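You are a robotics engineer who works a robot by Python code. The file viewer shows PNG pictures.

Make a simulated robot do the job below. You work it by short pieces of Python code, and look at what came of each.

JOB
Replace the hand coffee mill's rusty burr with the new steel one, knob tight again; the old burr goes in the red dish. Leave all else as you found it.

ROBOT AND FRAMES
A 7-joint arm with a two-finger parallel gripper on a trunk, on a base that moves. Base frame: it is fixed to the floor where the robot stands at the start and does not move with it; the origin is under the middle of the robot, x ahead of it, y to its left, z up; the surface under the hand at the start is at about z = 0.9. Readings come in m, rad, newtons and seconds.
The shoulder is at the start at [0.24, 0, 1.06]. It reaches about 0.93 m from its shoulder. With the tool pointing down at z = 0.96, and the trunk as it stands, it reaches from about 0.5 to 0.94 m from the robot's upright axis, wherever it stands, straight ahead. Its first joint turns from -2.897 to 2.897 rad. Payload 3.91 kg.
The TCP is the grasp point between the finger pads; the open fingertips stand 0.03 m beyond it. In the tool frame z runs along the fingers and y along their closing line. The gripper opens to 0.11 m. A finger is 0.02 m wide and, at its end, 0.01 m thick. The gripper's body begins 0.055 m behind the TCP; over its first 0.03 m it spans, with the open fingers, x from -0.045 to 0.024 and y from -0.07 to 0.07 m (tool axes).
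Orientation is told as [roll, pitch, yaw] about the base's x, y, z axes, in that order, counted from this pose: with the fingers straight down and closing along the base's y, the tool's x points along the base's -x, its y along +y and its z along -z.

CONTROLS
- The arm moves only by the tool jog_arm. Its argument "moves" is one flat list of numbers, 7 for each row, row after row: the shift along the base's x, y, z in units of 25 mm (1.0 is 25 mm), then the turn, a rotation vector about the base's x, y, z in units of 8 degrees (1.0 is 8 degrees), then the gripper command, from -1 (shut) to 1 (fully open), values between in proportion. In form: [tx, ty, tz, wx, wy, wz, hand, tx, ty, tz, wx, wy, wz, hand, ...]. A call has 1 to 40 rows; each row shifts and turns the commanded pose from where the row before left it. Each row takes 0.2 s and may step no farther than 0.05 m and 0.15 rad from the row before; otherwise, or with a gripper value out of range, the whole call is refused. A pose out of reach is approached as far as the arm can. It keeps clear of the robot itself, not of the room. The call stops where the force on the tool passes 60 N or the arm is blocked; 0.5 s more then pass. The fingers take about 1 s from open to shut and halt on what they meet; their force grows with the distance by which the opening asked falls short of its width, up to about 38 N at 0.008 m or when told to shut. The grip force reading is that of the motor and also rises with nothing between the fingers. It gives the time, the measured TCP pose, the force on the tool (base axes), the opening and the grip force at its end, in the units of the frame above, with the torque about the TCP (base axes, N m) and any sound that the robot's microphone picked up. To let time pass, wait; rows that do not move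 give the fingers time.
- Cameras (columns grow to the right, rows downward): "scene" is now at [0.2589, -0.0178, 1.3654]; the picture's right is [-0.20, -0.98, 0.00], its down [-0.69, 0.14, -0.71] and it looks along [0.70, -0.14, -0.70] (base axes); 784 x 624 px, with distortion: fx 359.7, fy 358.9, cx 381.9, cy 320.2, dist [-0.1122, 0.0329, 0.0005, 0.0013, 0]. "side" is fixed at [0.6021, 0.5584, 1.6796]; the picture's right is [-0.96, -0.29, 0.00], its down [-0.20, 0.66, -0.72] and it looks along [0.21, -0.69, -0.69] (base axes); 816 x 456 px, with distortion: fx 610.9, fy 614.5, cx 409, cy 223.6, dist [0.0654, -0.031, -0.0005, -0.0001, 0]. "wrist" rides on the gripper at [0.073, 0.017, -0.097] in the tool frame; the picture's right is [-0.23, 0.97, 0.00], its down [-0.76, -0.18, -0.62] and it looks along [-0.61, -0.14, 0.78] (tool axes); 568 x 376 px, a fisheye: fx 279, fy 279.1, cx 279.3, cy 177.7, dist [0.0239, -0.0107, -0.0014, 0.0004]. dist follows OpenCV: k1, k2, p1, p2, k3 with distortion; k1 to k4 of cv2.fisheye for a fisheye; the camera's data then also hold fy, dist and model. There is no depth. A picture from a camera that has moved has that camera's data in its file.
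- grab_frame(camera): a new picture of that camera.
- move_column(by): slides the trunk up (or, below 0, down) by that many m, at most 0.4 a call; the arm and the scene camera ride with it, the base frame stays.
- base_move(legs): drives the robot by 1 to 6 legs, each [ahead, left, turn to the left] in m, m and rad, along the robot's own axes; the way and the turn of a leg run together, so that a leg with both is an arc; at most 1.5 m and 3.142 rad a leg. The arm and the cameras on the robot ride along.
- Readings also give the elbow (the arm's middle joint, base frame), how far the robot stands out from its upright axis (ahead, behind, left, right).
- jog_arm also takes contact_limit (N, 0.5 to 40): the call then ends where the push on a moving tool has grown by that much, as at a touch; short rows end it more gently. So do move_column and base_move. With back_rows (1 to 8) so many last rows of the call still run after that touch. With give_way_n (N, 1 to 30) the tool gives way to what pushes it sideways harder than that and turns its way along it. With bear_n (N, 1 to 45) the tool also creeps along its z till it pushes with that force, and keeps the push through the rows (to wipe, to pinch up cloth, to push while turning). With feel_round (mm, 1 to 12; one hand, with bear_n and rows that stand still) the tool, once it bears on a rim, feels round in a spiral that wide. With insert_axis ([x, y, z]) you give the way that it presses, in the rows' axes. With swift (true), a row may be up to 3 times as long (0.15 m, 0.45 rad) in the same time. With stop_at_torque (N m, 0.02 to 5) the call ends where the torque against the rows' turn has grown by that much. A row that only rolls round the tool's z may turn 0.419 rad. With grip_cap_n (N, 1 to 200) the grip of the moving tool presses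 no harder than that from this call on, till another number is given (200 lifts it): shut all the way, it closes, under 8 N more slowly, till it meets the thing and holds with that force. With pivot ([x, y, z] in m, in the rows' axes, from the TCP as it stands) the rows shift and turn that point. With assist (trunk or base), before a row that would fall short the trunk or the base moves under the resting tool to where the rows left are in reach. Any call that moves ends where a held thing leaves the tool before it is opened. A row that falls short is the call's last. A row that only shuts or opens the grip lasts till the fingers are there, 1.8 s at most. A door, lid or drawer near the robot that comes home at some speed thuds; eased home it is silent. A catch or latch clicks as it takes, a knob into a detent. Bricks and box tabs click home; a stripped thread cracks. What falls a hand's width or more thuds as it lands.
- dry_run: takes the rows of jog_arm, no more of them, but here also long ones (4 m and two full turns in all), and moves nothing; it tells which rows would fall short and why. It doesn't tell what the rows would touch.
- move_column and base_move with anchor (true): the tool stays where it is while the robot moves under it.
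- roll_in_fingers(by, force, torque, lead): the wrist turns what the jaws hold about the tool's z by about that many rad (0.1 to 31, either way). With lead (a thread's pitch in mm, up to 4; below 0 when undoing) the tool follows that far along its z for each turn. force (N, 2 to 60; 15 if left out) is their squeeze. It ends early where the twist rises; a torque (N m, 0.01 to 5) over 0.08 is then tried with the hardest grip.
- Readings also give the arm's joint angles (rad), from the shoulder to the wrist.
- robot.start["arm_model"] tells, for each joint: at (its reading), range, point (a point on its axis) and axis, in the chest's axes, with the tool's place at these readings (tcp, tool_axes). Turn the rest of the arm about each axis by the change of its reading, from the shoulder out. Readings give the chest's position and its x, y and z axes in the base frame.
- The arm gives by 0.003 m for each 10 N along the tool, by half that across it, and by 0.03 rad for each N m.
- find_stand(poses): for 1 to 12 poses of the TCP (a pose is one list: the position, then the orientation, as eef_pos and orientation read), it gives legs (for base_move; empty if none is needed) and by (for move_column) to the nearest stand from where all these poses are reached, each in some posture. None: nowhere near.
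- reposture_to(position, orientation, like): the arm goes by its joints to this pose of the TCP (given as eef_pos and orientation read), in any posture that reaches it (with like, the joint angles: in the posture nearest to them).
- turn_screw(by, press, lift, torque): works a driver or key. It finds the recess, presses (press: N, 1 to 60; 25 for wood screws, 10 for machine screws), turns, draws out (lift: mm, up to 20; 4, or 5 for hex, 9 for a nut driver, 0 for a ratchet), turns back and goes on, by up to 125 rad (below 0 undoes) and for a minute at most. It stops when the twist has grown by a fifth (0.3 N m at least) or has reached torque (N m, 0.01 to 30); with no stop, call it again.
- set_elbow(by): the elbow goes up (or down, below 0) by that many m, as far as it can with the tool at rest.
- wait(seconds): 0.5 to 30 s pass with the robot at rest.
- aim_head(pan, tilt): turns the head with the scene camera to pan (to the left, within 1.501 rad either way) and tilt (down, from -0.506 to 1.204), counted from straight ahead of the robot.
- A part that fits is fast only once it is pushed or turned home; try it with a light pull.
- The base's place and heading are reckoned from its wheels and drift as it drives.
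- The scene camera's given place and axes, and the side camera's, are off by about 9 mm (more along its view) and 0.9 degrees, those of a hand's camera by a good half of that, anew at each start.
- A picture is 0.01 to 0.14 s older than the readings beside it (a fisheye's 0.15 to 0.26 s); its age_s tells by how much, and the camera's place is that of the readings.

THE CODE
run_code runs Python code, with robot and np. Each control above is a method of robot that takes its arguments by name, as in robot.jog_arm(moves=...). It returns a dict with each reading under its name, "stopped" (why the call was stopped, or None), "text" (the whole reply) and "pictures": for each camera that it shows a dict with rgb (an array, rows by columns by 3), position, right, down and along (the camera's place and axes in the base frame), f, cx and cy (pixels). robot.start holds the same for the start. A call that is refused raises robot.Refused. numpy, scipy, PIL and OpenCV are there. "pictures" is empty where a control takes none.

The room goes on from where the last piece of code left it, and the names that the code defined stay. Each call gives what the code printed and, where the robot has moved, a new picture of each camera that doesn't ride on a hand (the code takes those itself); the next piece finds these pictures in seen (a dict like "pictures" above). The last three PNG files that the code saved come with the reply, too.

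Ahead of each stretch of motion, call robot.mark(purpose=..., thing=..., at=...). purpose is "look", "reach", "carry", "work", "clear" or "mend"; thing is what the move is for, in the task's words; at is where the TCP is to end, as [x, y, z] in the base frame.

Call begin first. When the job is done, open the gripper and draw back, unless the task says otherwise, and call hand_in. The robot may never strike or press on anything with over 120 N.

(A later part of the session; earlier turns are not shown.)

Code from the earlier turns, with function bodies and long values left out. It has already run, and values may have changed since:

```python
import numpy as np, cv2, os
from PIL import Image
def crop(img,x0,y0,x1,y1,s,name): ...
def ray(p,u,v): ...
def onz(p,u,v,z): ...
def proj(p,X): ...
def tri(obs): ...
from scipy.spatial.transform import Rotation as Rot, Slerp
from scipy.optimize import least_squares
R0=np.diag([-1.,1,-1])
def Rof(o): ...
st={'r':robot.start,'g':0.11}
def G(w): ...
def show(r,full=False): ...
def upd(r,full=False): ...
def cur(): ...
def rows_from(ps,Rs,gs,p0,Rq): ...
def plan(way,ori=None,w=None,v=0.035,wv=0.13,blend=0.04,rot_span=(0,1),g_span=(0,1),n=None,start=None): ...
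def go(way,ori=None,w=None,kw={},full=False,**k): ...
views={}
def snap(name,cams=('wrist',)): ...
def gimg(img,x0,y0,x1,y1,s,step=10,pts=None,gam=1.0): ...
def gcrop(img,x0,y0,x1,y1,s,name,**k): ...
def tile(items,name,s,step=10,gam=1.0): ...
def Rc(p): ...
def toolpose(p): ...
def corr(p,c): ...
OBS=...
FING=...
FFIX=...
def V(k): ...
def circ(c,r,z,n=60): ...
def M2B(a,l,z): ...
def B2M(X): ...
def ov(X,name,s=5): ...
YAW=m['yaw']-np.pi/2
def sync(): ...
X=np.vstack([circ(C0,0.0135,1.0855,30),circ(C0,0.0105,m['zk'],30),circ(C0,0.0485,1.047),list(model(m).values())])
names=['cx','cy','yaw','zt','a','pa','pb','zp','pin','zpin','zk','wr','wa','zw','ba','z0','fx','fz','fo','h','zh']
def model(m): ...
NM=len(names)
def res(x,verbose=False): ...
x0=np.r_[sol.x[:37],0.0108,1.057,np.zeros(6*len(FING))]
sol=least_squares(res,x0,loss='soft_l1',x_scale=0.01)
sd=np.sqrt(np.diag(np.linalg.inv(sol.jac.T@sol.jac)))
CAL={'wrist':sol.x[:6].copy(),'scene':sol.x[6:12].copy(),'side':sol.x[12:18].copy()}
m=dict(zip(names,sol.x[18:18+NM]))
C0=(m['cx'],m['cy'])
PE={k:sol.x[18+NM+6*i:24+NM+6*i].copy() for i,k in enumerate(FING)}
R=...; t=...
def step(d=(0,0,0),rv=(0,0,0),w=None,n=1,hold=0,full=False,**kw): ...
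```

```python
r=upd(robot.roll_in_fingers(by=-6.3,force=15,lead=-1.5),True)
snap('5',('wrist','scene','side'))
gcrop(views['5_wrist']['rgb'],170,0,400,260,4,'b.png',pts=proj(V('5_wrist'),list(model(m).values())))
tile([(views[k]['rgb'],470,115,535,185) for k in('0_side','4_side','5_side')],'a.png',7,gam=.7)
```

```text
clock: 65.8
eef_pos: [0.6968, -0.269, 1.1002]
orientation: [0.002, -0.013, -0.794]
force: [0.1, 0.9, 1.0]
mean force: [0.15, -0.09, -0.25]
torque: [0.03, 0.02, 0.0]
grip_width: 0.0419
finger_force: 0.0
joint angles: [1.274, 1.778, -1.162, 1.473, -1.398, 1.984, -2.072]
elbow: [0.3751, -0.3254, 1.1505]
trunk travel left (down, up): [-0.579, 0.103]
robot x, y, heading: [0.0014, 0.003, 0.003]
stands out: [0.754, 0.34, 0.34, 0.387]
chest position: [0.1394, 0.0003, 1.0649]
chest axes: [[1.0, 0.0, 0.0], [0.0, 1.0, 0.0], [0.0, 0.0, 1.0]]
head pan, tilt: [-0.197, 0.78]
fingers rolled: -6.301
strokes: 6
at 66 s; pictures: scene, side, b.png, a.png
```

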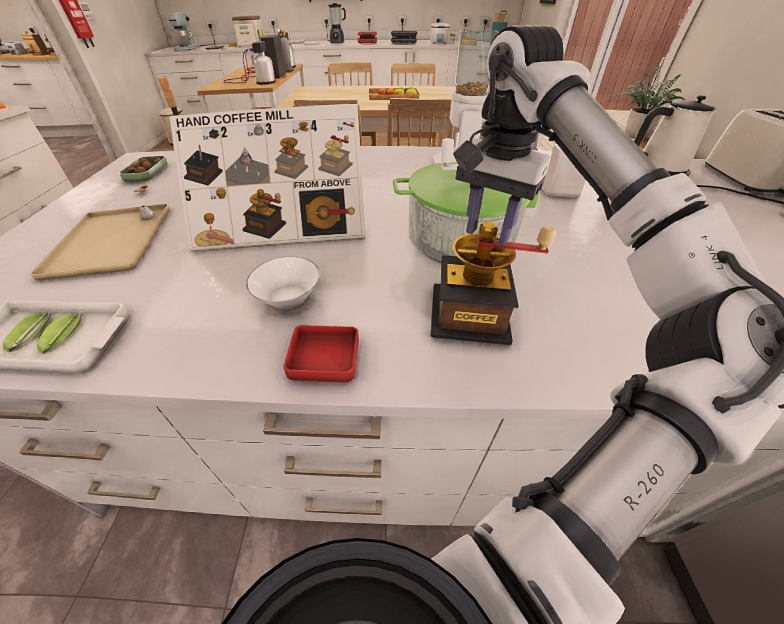

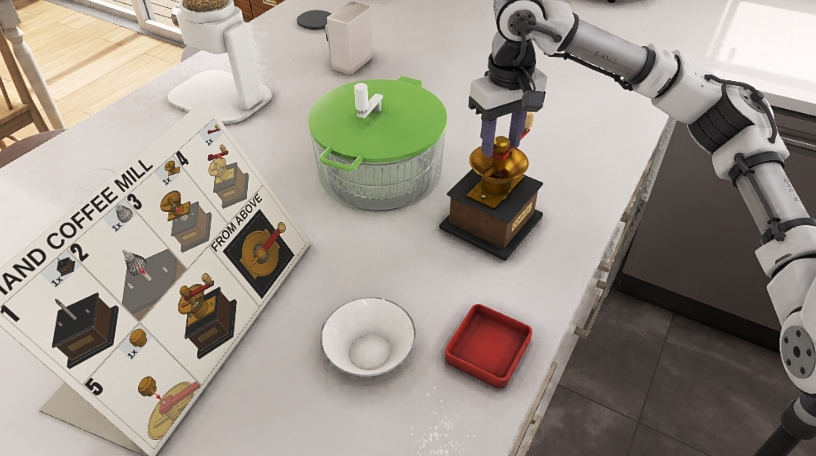

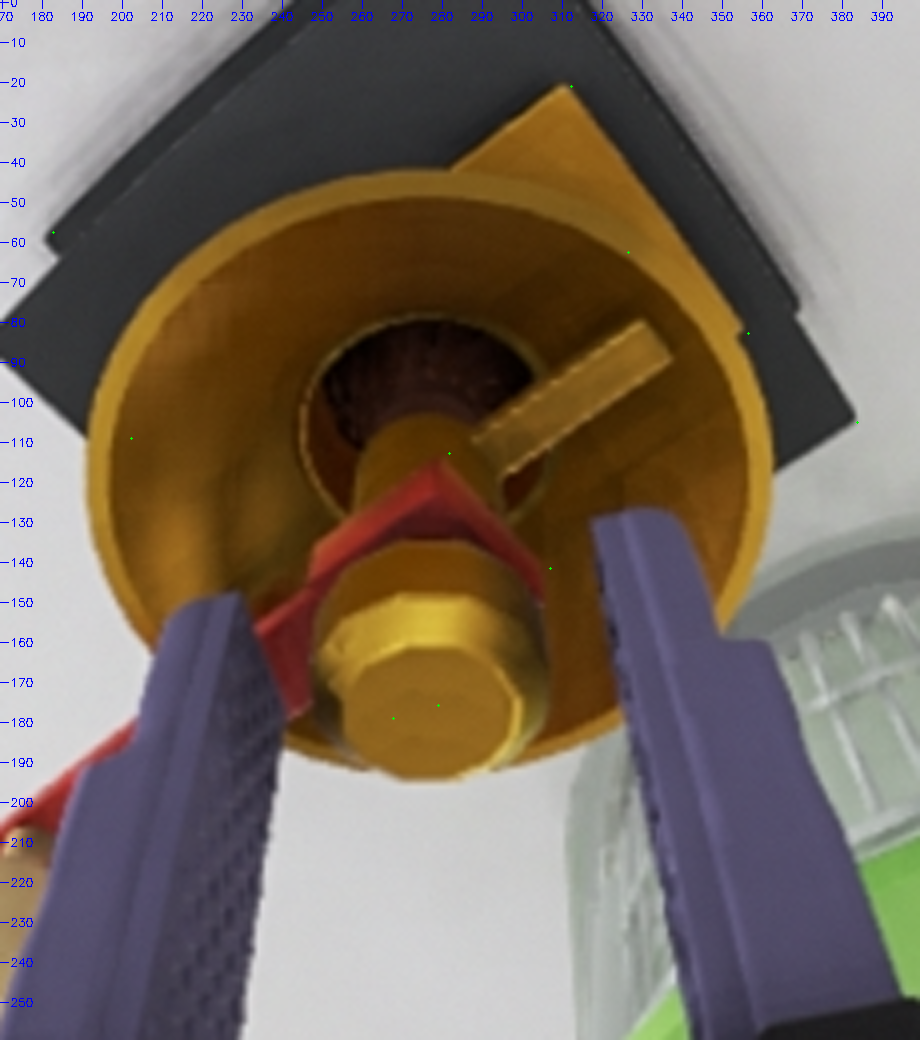

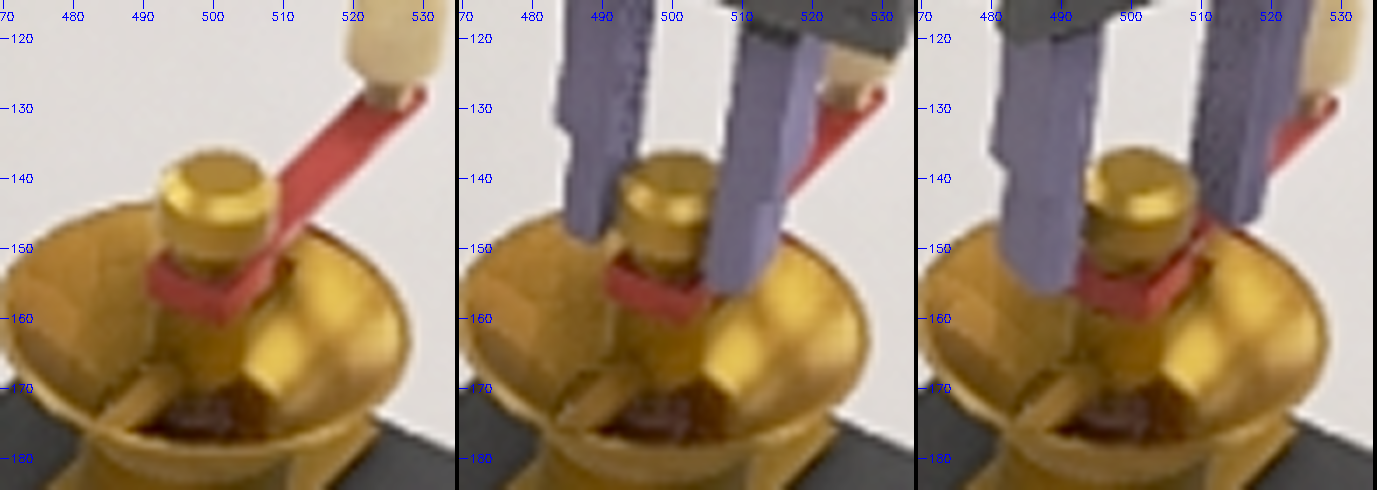

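```python
st['g']=0.042
def shift(a,b,box,up=8):
    x0,y0,x1,y1=box
    A=cv2.resize(a[y0:y1,x0:x1],None,fx=up,fy=up,interpolation=cv2.INTER_CUBIC);B=cv2.resize(b[y0-4:y1+4,x0-4:x1+4],None,fx=up,fy=up,interpolation=cv2.INTER_CUBIC)
    r=cv2.matchTemplate(B,A,cv2.TM_CCOEFF_NORMED);_,mx,_,loc=cv2.minMaxLoc(r);return np.array(loc)/up-4,round(mx,3)
print(shift(views['0_side']['rgb'],views['5_side']['rgb'],(497,133,506,142)),shift(views['0_side']['rgb'],views['5_side']['rgb'],(440,190,545,262)))
r=upd(robot.roll_in_fingers(by=-20,force=15,lead=-1.2),True)
snap('6',('wrist','scene','side'))
gcrop(views['6_wrist']['rgb'],170,0,400,260,4,'b.png',pts=proj(V('6_wrist'),list(model(m).values())))
tile([(views[k]['rgb'],470,115,535,185) for k in('0_side','5_side','6_side')],'a.png',7,gam=.7)
```

```text
(array([-0.125, -0.375]), 0.993) (array([0., 0.]), 0.999)
clock: 131.6
eef_pos: [0.6963, -0.2688, 1.1017]
orientation: [0.007, -0.019, -0.267]
force: [-0.7, 0.3, -0.5]
mean force: [-0.02, -0.18, 0.06]
torque: [-0.01, -0.03, 0.04]
grip_width: 0.0419
finger_force: 0.1
joint angles: [1.265, 1.752, -1.117, 1.471, -1.422, 2.014, -2.595]
elbow: [0.3752, -0.3266, 1.144]
trunk travel left (down, up): [-0.577, 0.105]
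robot x, y, heading: [0.0014, 0.003, 0.003]
stands out: [0.743, 0.34, 0.34, 0.386]
chest position: [0.1411, 0.0003, 1.0623]
chest axes: [[1.0, 0.0, 0.0], [0.0, 1.0, 0.0], [0.0, 0.0, 1.0]]
head pan, tilt: [-0.197, 0.78]
fingers rolled: -13.09
strokes: 5
at 132 s; pictures: scene, side, b.png, a.png
```

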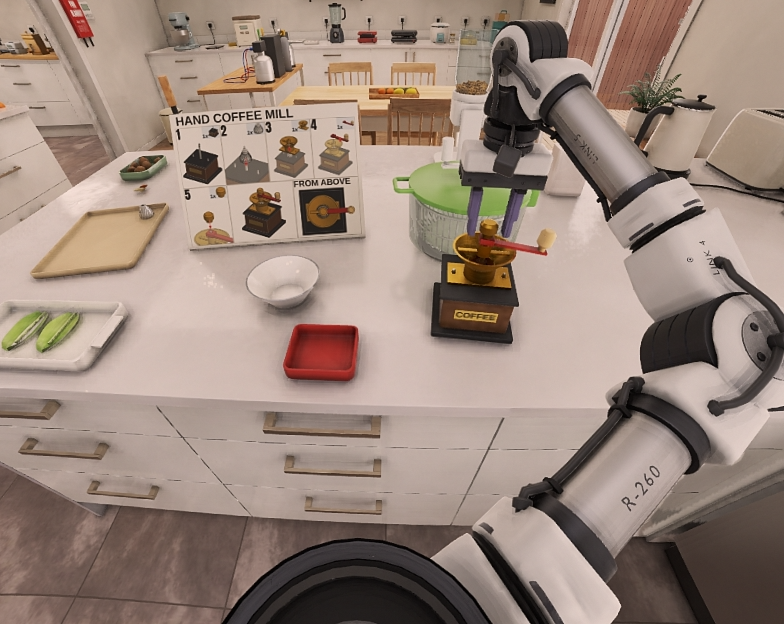

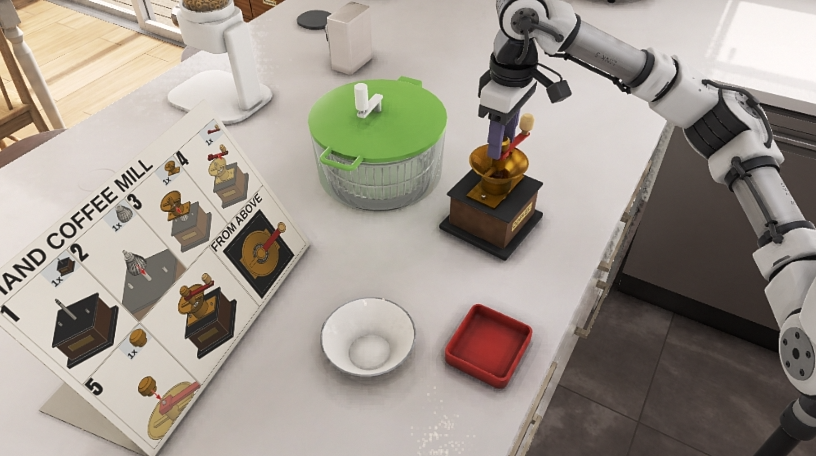

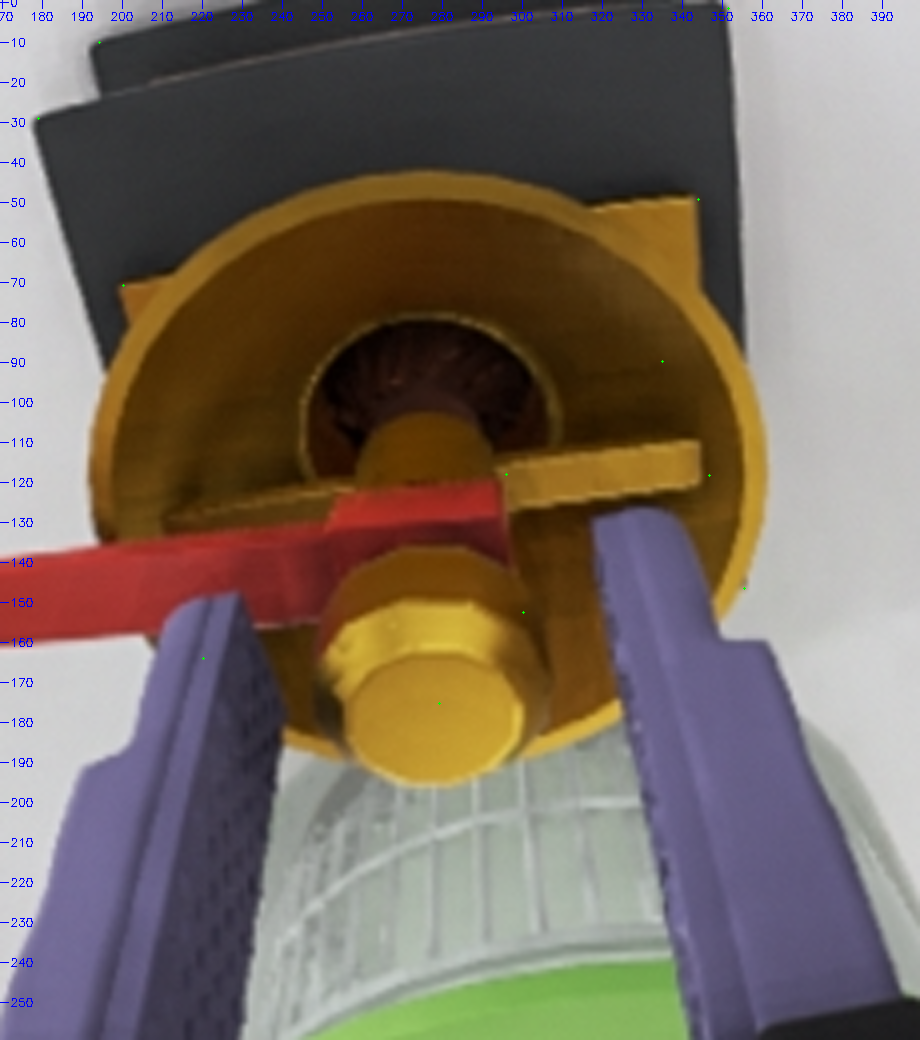

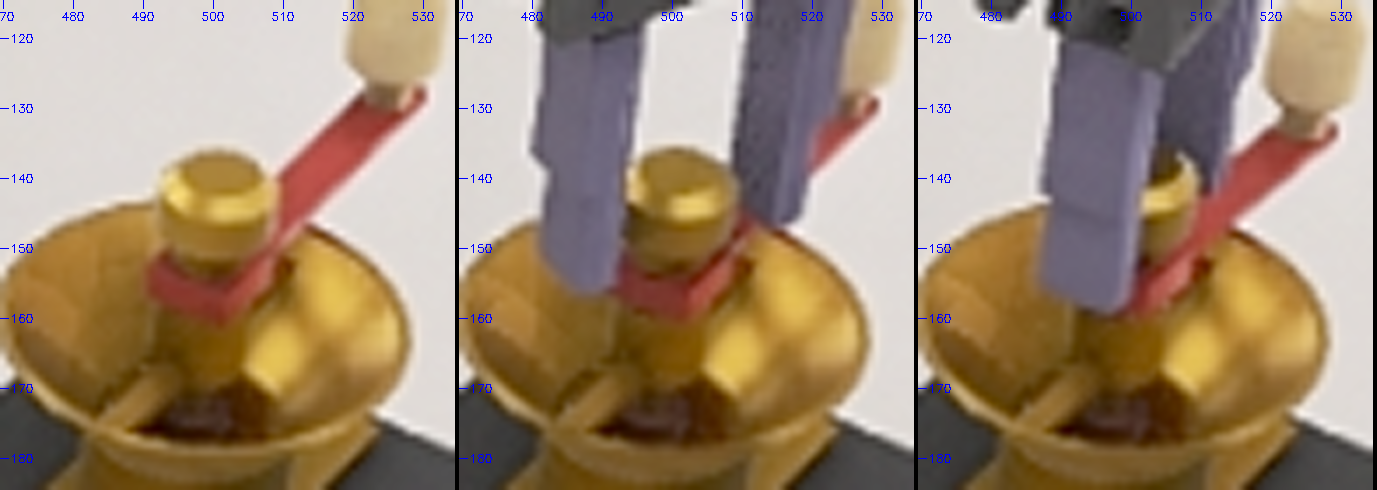

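```python
rows,_=plan([[m['cx'],m['cy'],1.103]],[0,0,YAW]);print(robot.dry_run(moves=rows)['text'])
rows,_=plan([[m['cx'],m['cy'],1.19]],[0,0,YAW]);print(robot.dry_run(moves=rows)['text'])
rows,_=plan([[m['cx'],m['cy'],1.15]],[0,0,-0.267]);print(robot.dry_run(moves=rows)['text'])
def pnp(k,obs,M=None,prior=(0.003,0.01)):
    """true pose of the hand camera, from known points"""
    M=M or model(m);p=views[k]
    def f(e):
        q=corr(corr(p,e),CAL[p['cam']])
        return np.r_[np.concatenate([(proj(q,M[n])[0]-uv)/0.5 for n,uv in obs.items()]),e[:3]/prior[0],e[3:]/prior[1]]
    s=least_squares(f,np.zeros(6),x_scale=0.01);PE[k]=s.x
    t,R=toolpose(corr(p,s.x));print(k,'true tcp',t.round(4),Rot.from_matrix(R@R0.T).as_euler('xyz').round(4),'res',(s.fun[:-6]*.5).round(1));return t,R
t,R=pnp('6_wrist',{'topFR':(177.5,29),'topFL':(350.5,0.5),'plateFR':(199.5,70.8),'plateFL':(343.6,48)},prior=(0.0008,0.002))
o,d=ray(V('6_wrist'),278.2,179.2)
for z in (1.089,1.091,1.092,1.093,1.094): print(z,B2M(o+d*(z-o[2])/d[2]).round(4))
```

```text
every row is in reach
every row is in reach
every row is in reach
6_wrist true tcp [ 0.6965 -0.2686  1.102 ] [ 0.0082 -0.0205 -0.2667] res [ 0.5 -0.2  0.3  0.2 -0.4 -0.3 -0.3  0.5]
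1.089 [ 2.600e-03 -3.000e-04  1.089e+00]
1.091 [ 9.000e-04 -1.000e-04  1.091e+00]
1.092 [ 1.000e-04 -0.000e+00  1.092e+00]
1.093 [-7.000e-04  1.000e-04  1.093e+00]
1.094 [-1.600e-03  2.000e-04  1.094e+00]
at 132 s; pictures: scene, side
```

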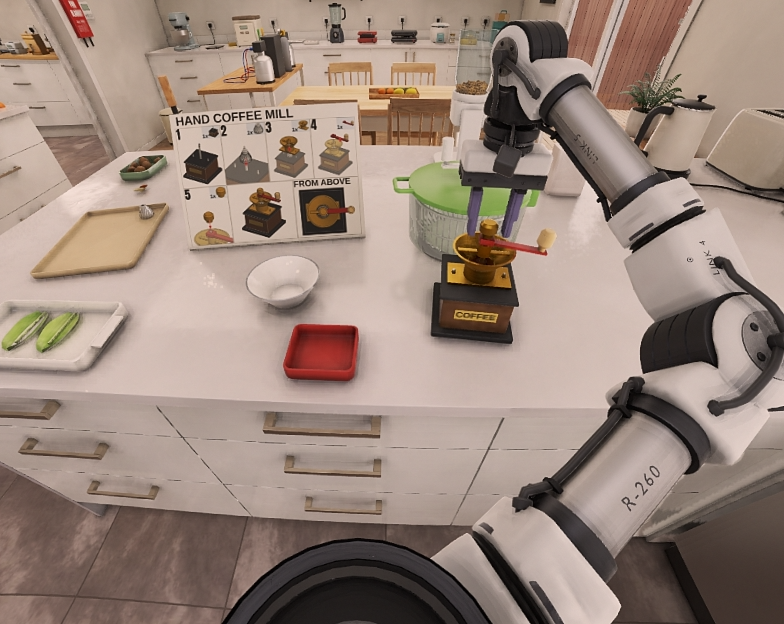

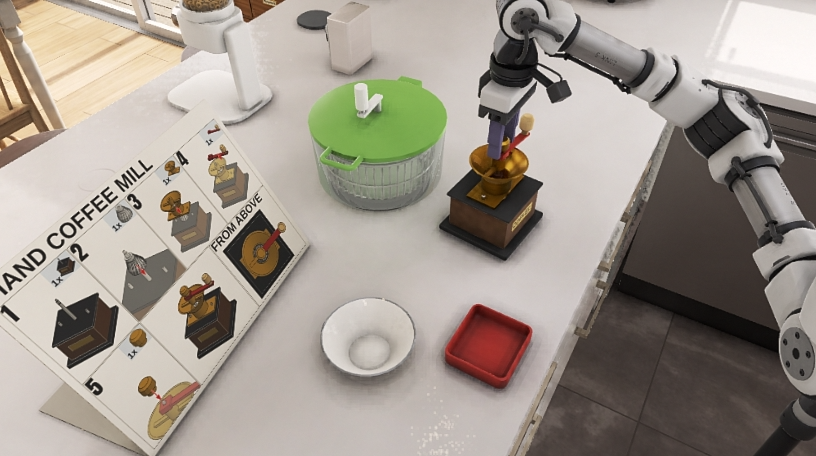

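```python
r=upd(robot.set_elbow(by=0.07));print(r['joint angles'],r['elbow'])
snap('7',('wrist',));sync()
p,o=cur();po=(np.array(r['eef_pos'])+p)/2;oo=(np.array(r['orientation'])+o)/2
rv=(Rot.from_euler('xyz',[0,0,oo[2]])*Rot.from_euler('xyz',oo).inv()).as_rotvec()
r=step(np.array([m['cx'],m['cy'],1.1035])-po,rv,n=2);print(r['joint angles'])
r=upd(robot.roll_in_fingers(by=-20,force=15,lead=-1.0),True)
snap('8',('wrist','scene','side'))
gcrop(views['8_wrist']['rgb'],170,0,400,260,4,'b.png',pts=proj(V('8_wrist'),list(model(m).values())))
tile([(views[k]['rgb'],470,105,535,185) for k in('0_side','6_side','8_side')],'a.png',7,gam=.7)
```

```text
t 132.7 pos [0.6963, -0.2689, 1.1015] ori [0.007, -0.019, -0.267] F [-0.5, 0.0, 0.8] T [-0.02, 0.01, -0.01] w 0.0419 ff 0.1 stop None
[1.344, 1.965, -1.347, 1.471, -1.192, 1.796, -2.658] [0.3471, -0.3128, 1.2044]
rest [0.6957, -0.2689, 1.1021] [0.0071, -0.0198, -0.2651]
t 133.5 pos [0.6976, -0.2696, 1.105] ori [-0.002, 0.0, -0.267] F [-0.3, -1.1, 0.5] T [0.01, 0.01, 0.0] w 0.0419 ff 0.1 stop None
[1.328, 1.97, -1.354, 1.45, -1.187, 1.817, -2.663]
clock: 136.0
eef_pos: [0.6978, -0.2694, 1.1049]
orientation: [0.0, 0.0, -0.267]
force: [0.3, -0.2, -0.4]
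mean force: [0.26, 0.04, -0.12]
torque: [0.01, -0.02, -0.01]
grip_width: 0.0269
finger_force: 13.3
joint angles: [1.328, 1.97, -1.354, 1.45, -1.187, 1.817, -2.662]
elbow: [0.3534, -0.3101, 1.2085]
trunk travel left (down, up): [-0.577, 0.105]
robot x, y, heading: [0.0014, 0.003, 0.003]
stands out: [0.745, 0.34, 0.34, 0.381]
chest position: [0.1411, 0.0003, 1.0623]
chest axes: [[1.0, 0.0, 0.0], [0.0, 1.0, 0.0], [0.0, 0.0, 1.0]]
head pan, tilt: [-0.197, 0.78]
fingers rolled: 0.0
strokes: 0
stopped: the wrist has no room to roll
at 136 s; pictures: scene, side, b.png, a.png
```

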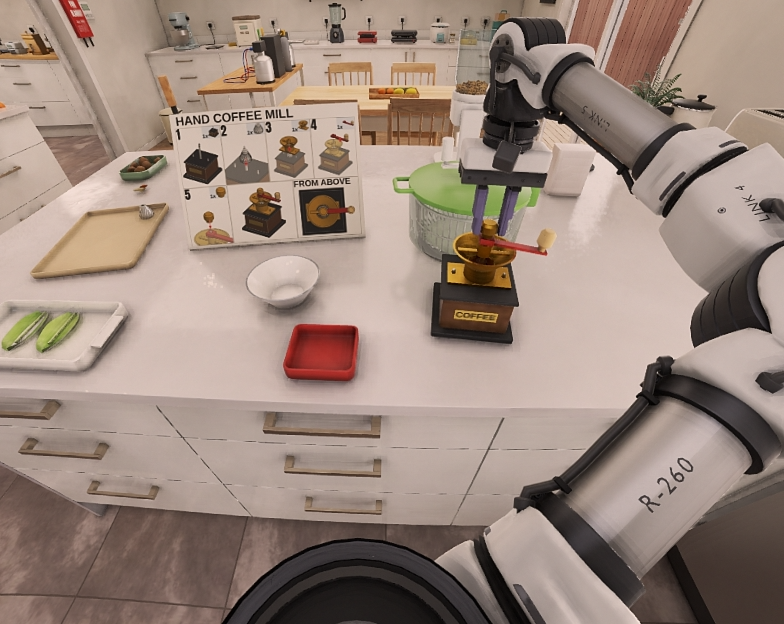

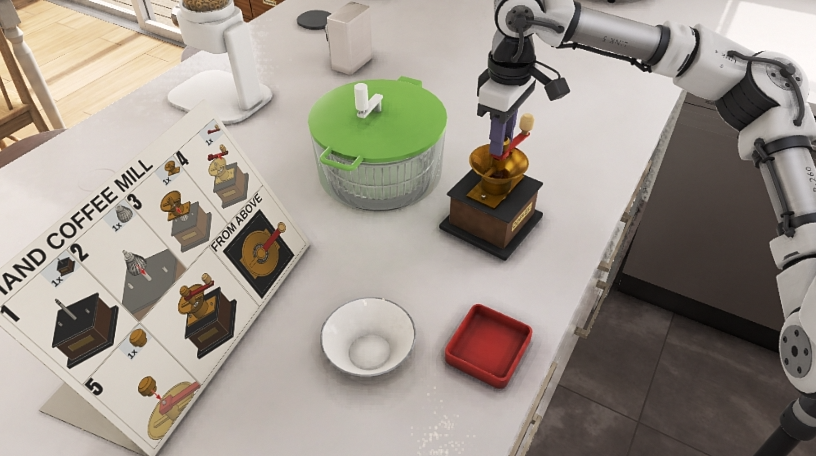

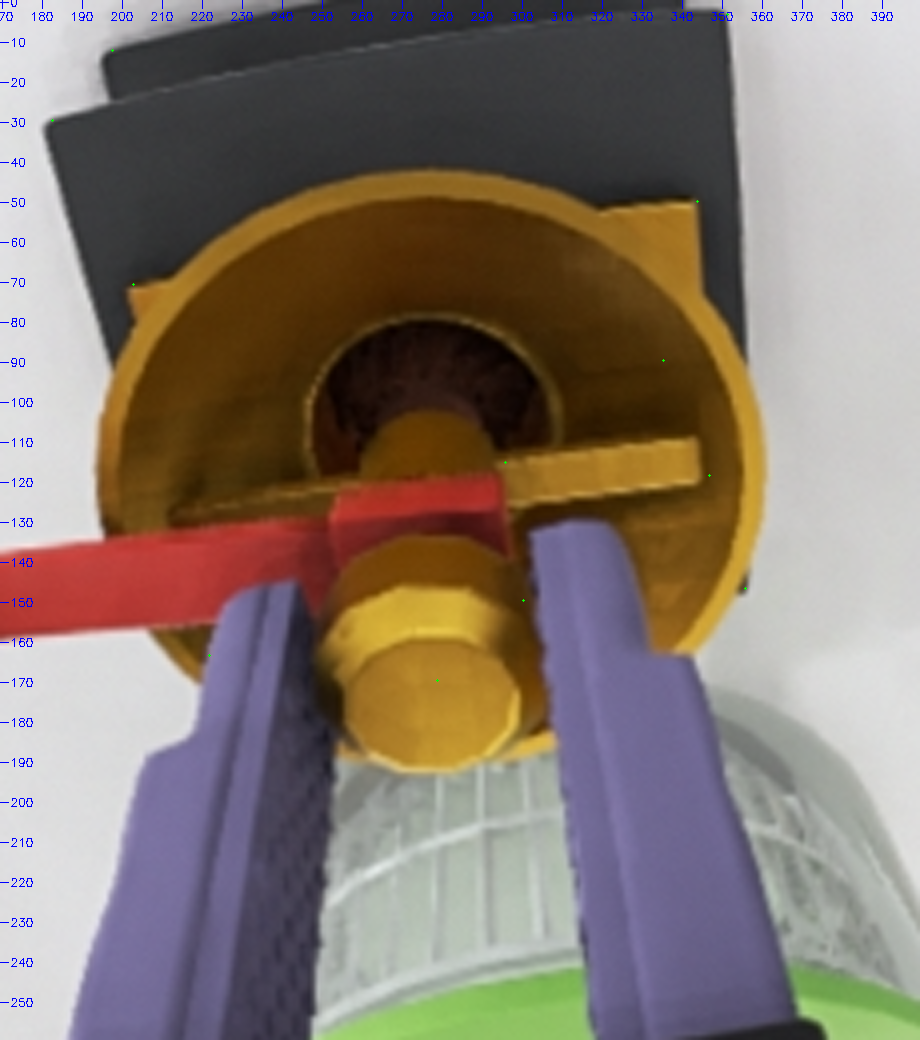

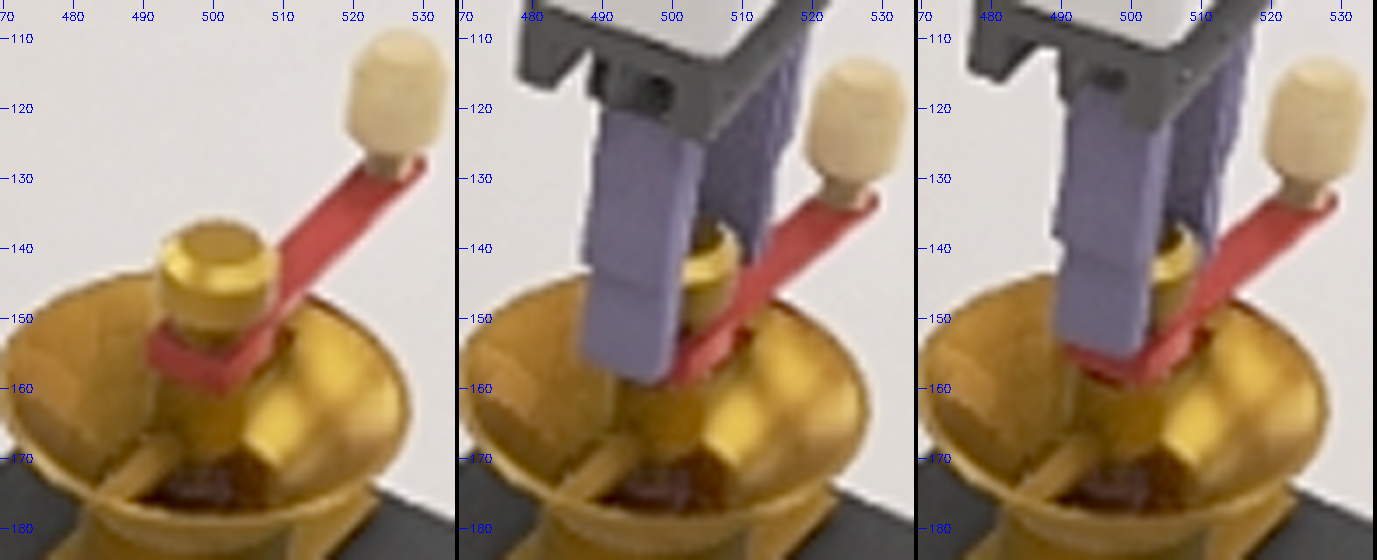

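```python
st['g']=0.038
g=G(0.038)
rows=[0,0,0,0,0,0,g]+[-0.0006/7/0.025,0.0008/7/0.025,-0.001/7/0.025,0,0,-0.12/np.radians(8),g]*1
rows=[0,0,0,0,0,0,g]+[0,0,0,0,0,-0.35/np.radians(8),g]*7+[-0.0006/0.025,0.0008/0.025,-0.001/0.025,0,0,0,g]
print(robot.dry_run(moves=rows)['text'])
r=upd(robot.jog_arm(moves=rows));print(r['joint angles'])
snap('9',('wrist',))
r=upd(robot.roll_in_fingers(by=-20,force=15,lead=-1.0),True)
snap('10',('wrist','scene','side'))
gcrop(views['10_wrist']['rgb'],170,0,400,260,4,'b.png',pts=proj(V('10_wrist'),list(model(m).values())))
tile([(views[k]['rgb'],470,105,535,185) for k in('0_side','8_side','10_side')],'a.png',7,gam=.7)
```

```text
every row is in reach
t 138.7 pos [0.6959, -0.2692, 1.1053] ori [-0.001, 0.0, -2.712] F [-0.5, -0.1, -1.5] T [0.03, 0.01, -0.03] w 0.0382 ff 0.1 stop None
[1.344, 2.019, -1.407, 1.457, -1.131, 1.768, -0.234]
clock: 210.3
eef_pos: [0.6973, -0.2697, 1.1049]
orientation: [0.0, -0.001, -0.261]
force: [-0.7, 0.8, 0.1]
mean force: [0.07, 0.15, 0.06]
torque: [0.03, 0.01, -0.01]
grip_width: 0.0421
finger_force: 0.1
joint angles: [1.26, 1.778, -1.147, 1.45, -1.398, 2.009, -2.608]
elbow: [0.3748, -0.3233, 1.156]
trunk travel left (down, up): [-0.578, 0.104]
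robot x, y, heading: [0.0014, 0.003, 0.003]
stands out: [0.746, 0.34, 0.34, 0.385]
chest position: [0.1395, -0.0004, 1.0635]
chest axes: [[1.0, 0.0, 0.0], [0.0, 1.0, 0.0], [0.0, 0.0, 1.0]]
head pan, tilt: [-0.197, 0.78]
fingers rolled: -10.838
strokes: 7
at 210 s; pictures: scene, side, b.png, a.png
```

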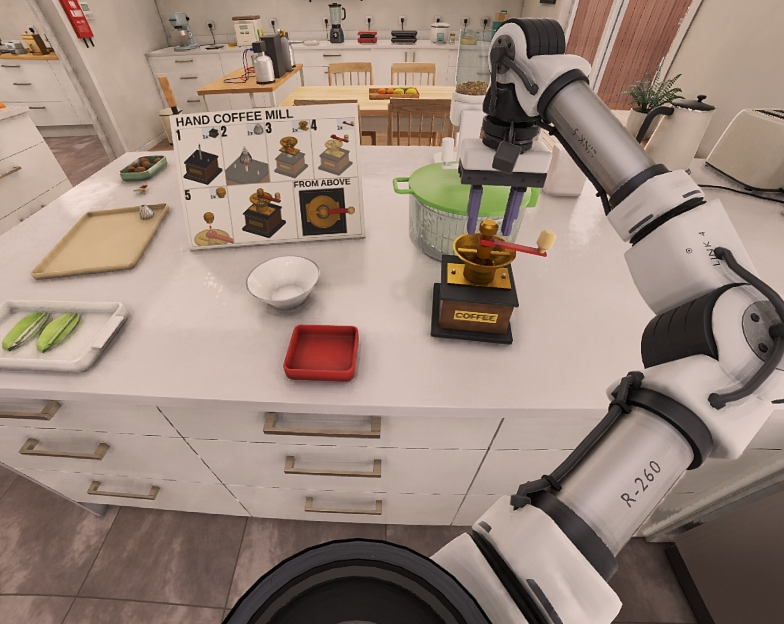

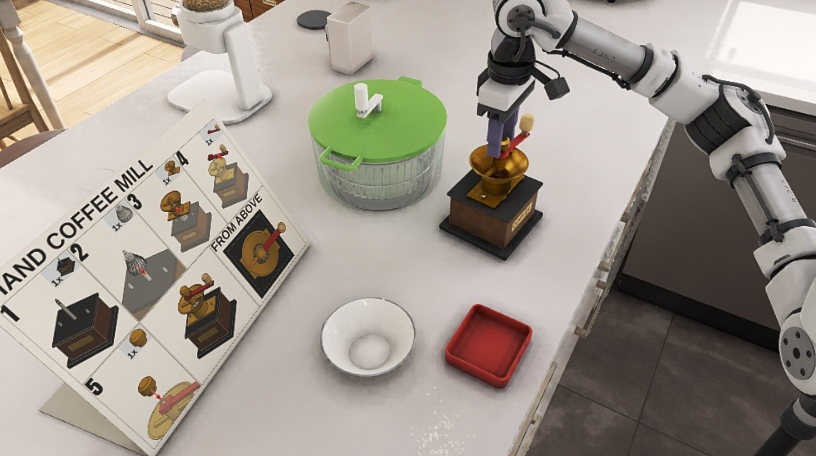

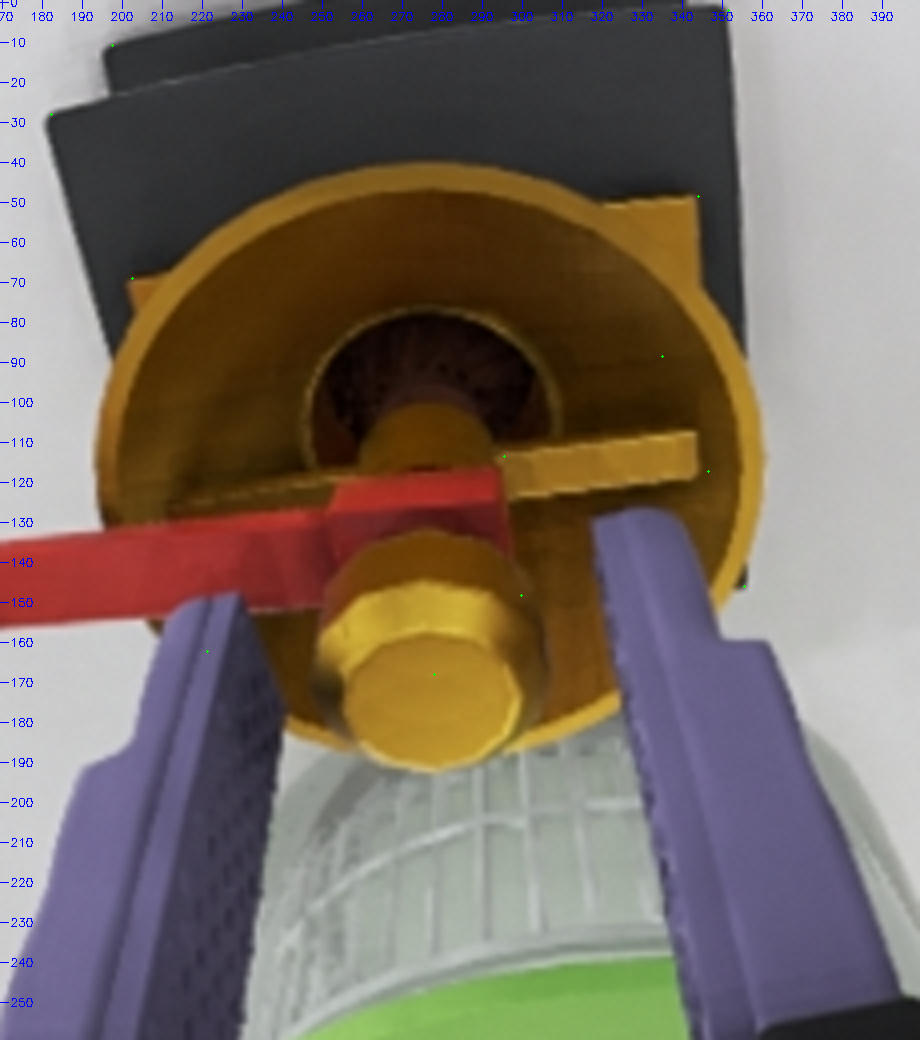

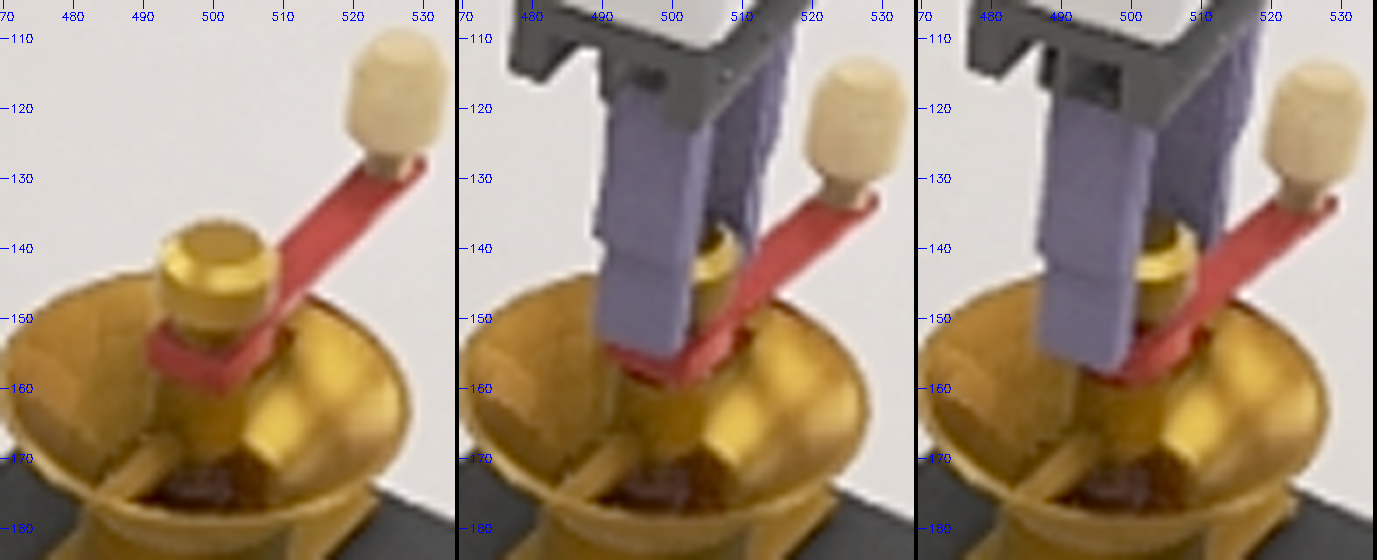

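```python
def knobz(k,uv):
    o,d=ray(V(k),*uv);a=np.array([m['cx'],m['cy']])-o[:2];s=(a@d[:2])/(d[:2]@d[:2]);return B2M(o+s*d).round(4)
pnp('8_wrist',{'topFR':(180.3,30),'topFL':(349.7,1.3),'plateFR':(201.3,71.5),'plateFL':(343.3,49.7)},prior=(0.0008,0.002));print(knobz('8_wrist',(277.5,176.2)))
pnp('10_wrist',{'topFR':(180.5,28.3),'topFL':(349.7,0.3),'plateFR':(201.2,69.8),'plateFL':(343.3,48.3)},prior=(0.0008,0.002));print(knobz('10_wrist',(277.8,175)))
print(knobz('6_wrist',(278.2,179.2)))
print(shift(views['0_side']['rgb'],views['10_side']['rgb'],(440,190,545,262)))
gcrop(views['9_wrist']['rgb'],170,0,400,260,4,'b.png',pts=proj(V('9_wrist'),list(model(m).values())))
tile([(views[k]['rgb'],465,210,520,265) for k in('0_scene','5_scene','6_scene','10_scene')],'a.png',7,gam=.7)
```

```text
8_wrist true tcp [ 0.6973 -0.2683  1.1047] [ 0.0021 -0.0005 -0.2677] res [ 0.4 -0.2  0.4  1.1 -0.2 -0.6 -0.5 -0.3]
[0.0000e+00 3.0000e-04 1.0933e+00]
10_wrist true tcp [ 0.6983 -0.2686  1.105 ] [ 1.200e-03 -2.000e-04 -2.642e-01] res [ 0.2 -0.2  0.5  1.  -0.2 -0.6 -0.5 -0.1]
[1.000e-04 6.000e-04 1.094e+00]
[-0.     -0.      1.0921]
(array([0., 0.]), 0.999)
at 210 s; pictures: b.png, a.png
```

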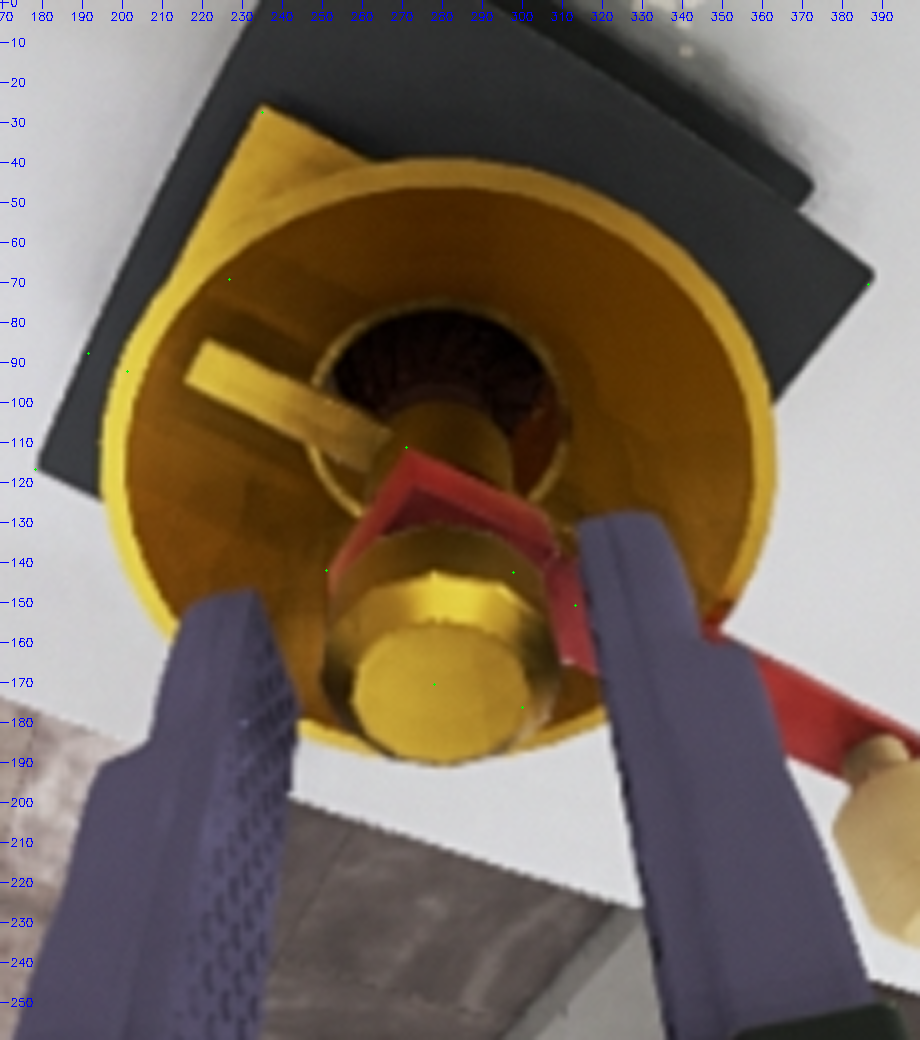

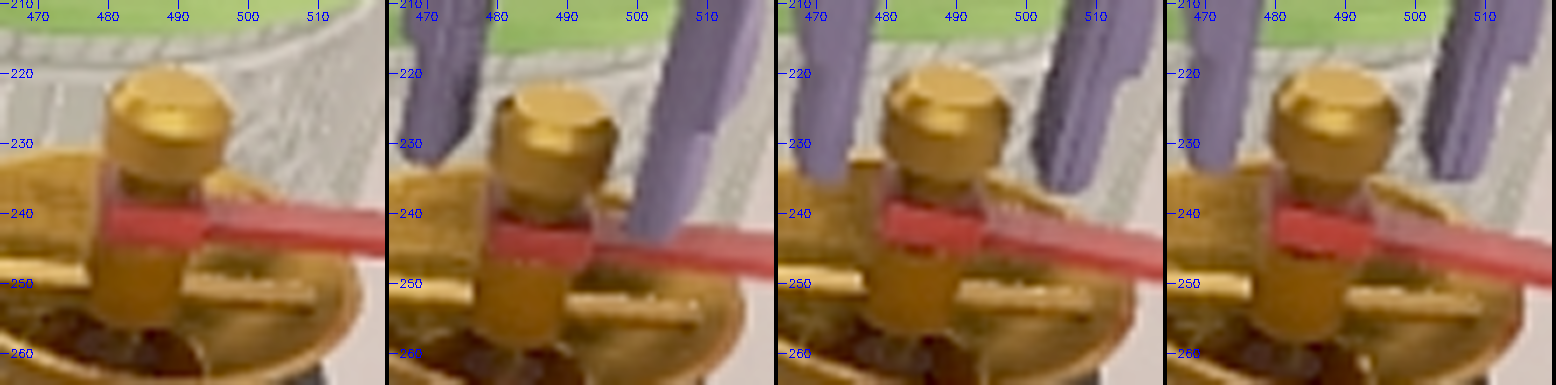

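```python
r=step((-0.0008,0.0003,0),w=0.0,hold=3,grip_cap_n=20);print(r['mean force'])
r=step((0,0,0.003),n=3,hold=3,contact_limit=3,full=True)
snap('11',('wrist','scene','side'))
gcrop(views['11_wrist']['rgb'],170,0,400,260,4,'b.png',pts=proj(V('11_wrist'),list(model(m).values())))
tile([(views[k]['rgb'],465,210,520,265) for k in('0_scene','10_scene','11_scene')],'a.png',7,gam=.7)
```

```text
t 212.1 pos [0.6978, -0.2689, 1.1064] ori [-0.002, -0.001, -0.261] F [-0.1, 0.3, -0.3] T [0.0, 0.0, 0.0] w 0.0269 ff 18.4 stop None
[-0.38, -0.22, 0.09]
clock: 213.5
eef_pos: [0.6986, -0.2668, 1.1085]
orientation: [-0.002, 0.0, -0.261]
force: [0.8, -0.3, -0.9]
mean force: [0.03, -0.29, -1.02]
torque: [-0.02, 0.01, 0.03]
grip_width: 0.0269
finger_force: 18.3
joint angles: [1.295, 1.874, -1.243, 1.447, -1.293, 1.92, -2.628]
elbow: [0.3661, -0.317, 1.1815]
joints allow a turn about the tool's z of: [1.92, -0.349]
trunk travel left (down, up): [-0.578, 0.104]
robot x, y, heading: [0.0014, 0.003, 0.003]
stands out: [0.745, 0.34, 0.34, 0.385]
chest position: [0.1395, -0.0004, 1.0632]
chest axes: [[1.0, 0.0001, 0.0], [-0.0001, 1.0, 0.0], [0.0, 0.0, 1.0]]
head pan, tilt: [-0.197, 0.78]
at 214 s; pictures: scene, side, b.png, a.png
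```

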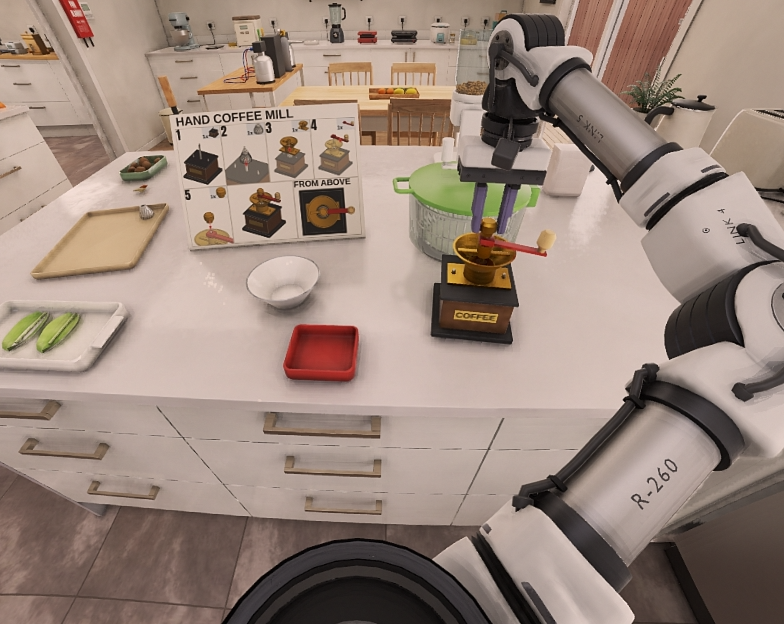

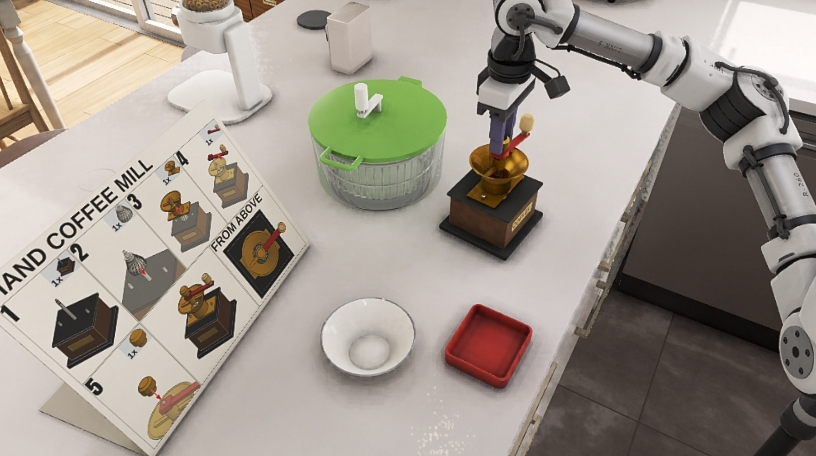

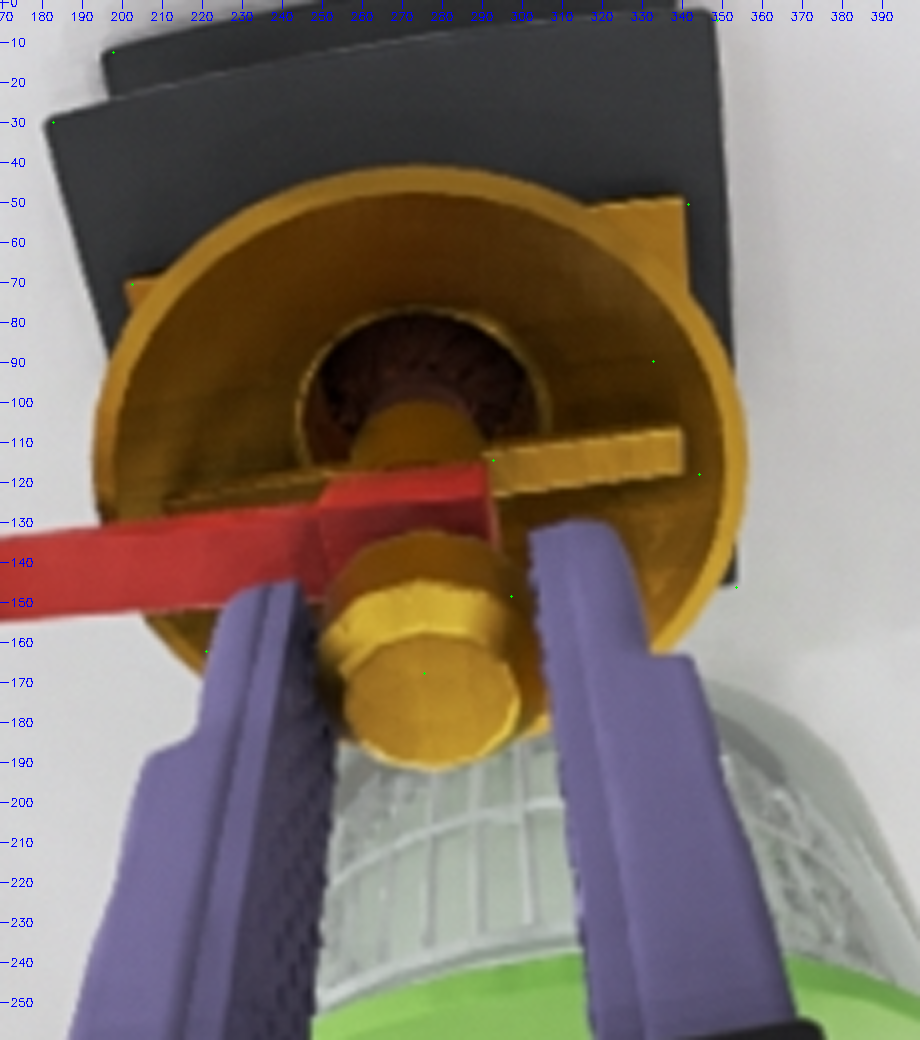

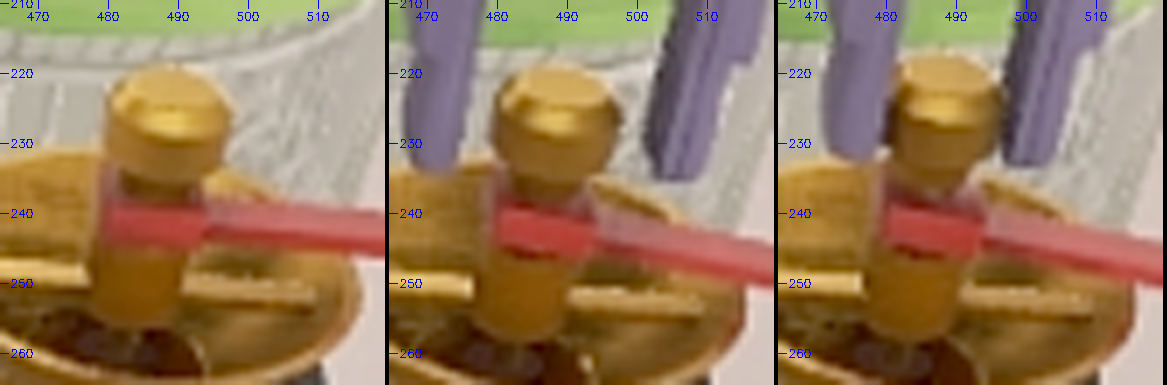

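```python
def topdown(p,z,xr,yr,res=0.001):
    xs=np.arange(xr[1],xr[0],-res);ys=np.arange(yr[1],yr[0],-res)
    Y,X=np.meshgrid(ys,xs);Pw=np.c_[X.ravel(),Y.ravel(),np.full(X.size,z)]
    uv=proj(p,Pw).reshape(*X.shape,2).astype(np.float32)
    c=((Pw-p['position'])@np.array(p['along'])).reshape(X.shape);uv[c<0.02]=-10
    return cv2.remap(p['rgb'],uv[...,0],uv[...,1],cv2.INTER_CUBIC)
def grid(a,xr,yr,res,step=0.1):
    a=a.copy()
    for x in np.arange(np.ceil(xr[0]/step)*step,xr[1],step):
        r=int((xr[1]-x)/res);cv2.line(a,(0,r),(a.shape[1],r),(0,120,255),1);cv2.putText(a,'%.2f'%x,(2,r-2),0,.4,(0,0,255),1)
    for y in np.arange(np.ceil(yr[0]/step)*step,yr[1],step):
        c=int((yr[1]-y)/res);cv2.line(a,(c,0),(c,a.shape[0]),(0,120,255),1);cv2.putText(a,'%.2f'%y,(c+2,12),0,.4,(0,0,255),1)
    return a
xr,yr=(0.4,1.1),(-0.7,0.25)
Image.fromarray(grid(topdown(V('2_scene'),0.905,xr,yr),xr,yr,0.001)).save('a.png')
Image.fromarray(grid(topdown(V('0_side'),0.905,xr,yr),xr,yr,0.001)).save('b.png')
for nm,o in {'cardBR':[('0_scene',365.3,236.5),('0_wrist',278.3,242.8),('1_wrist',478.5,85.5),('0_side',310.5,245.5)]}.items():
    print(nm,tri([(V(k),u,v) for k,u,v in o]))
```

```text
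cardBR (array([ 0.99537859, -0.1213791 ,  0.90264797]), [0.0011, 0.001, 0.0029, 0.0016])
at 214 s; pictures: a.png, b.png
```

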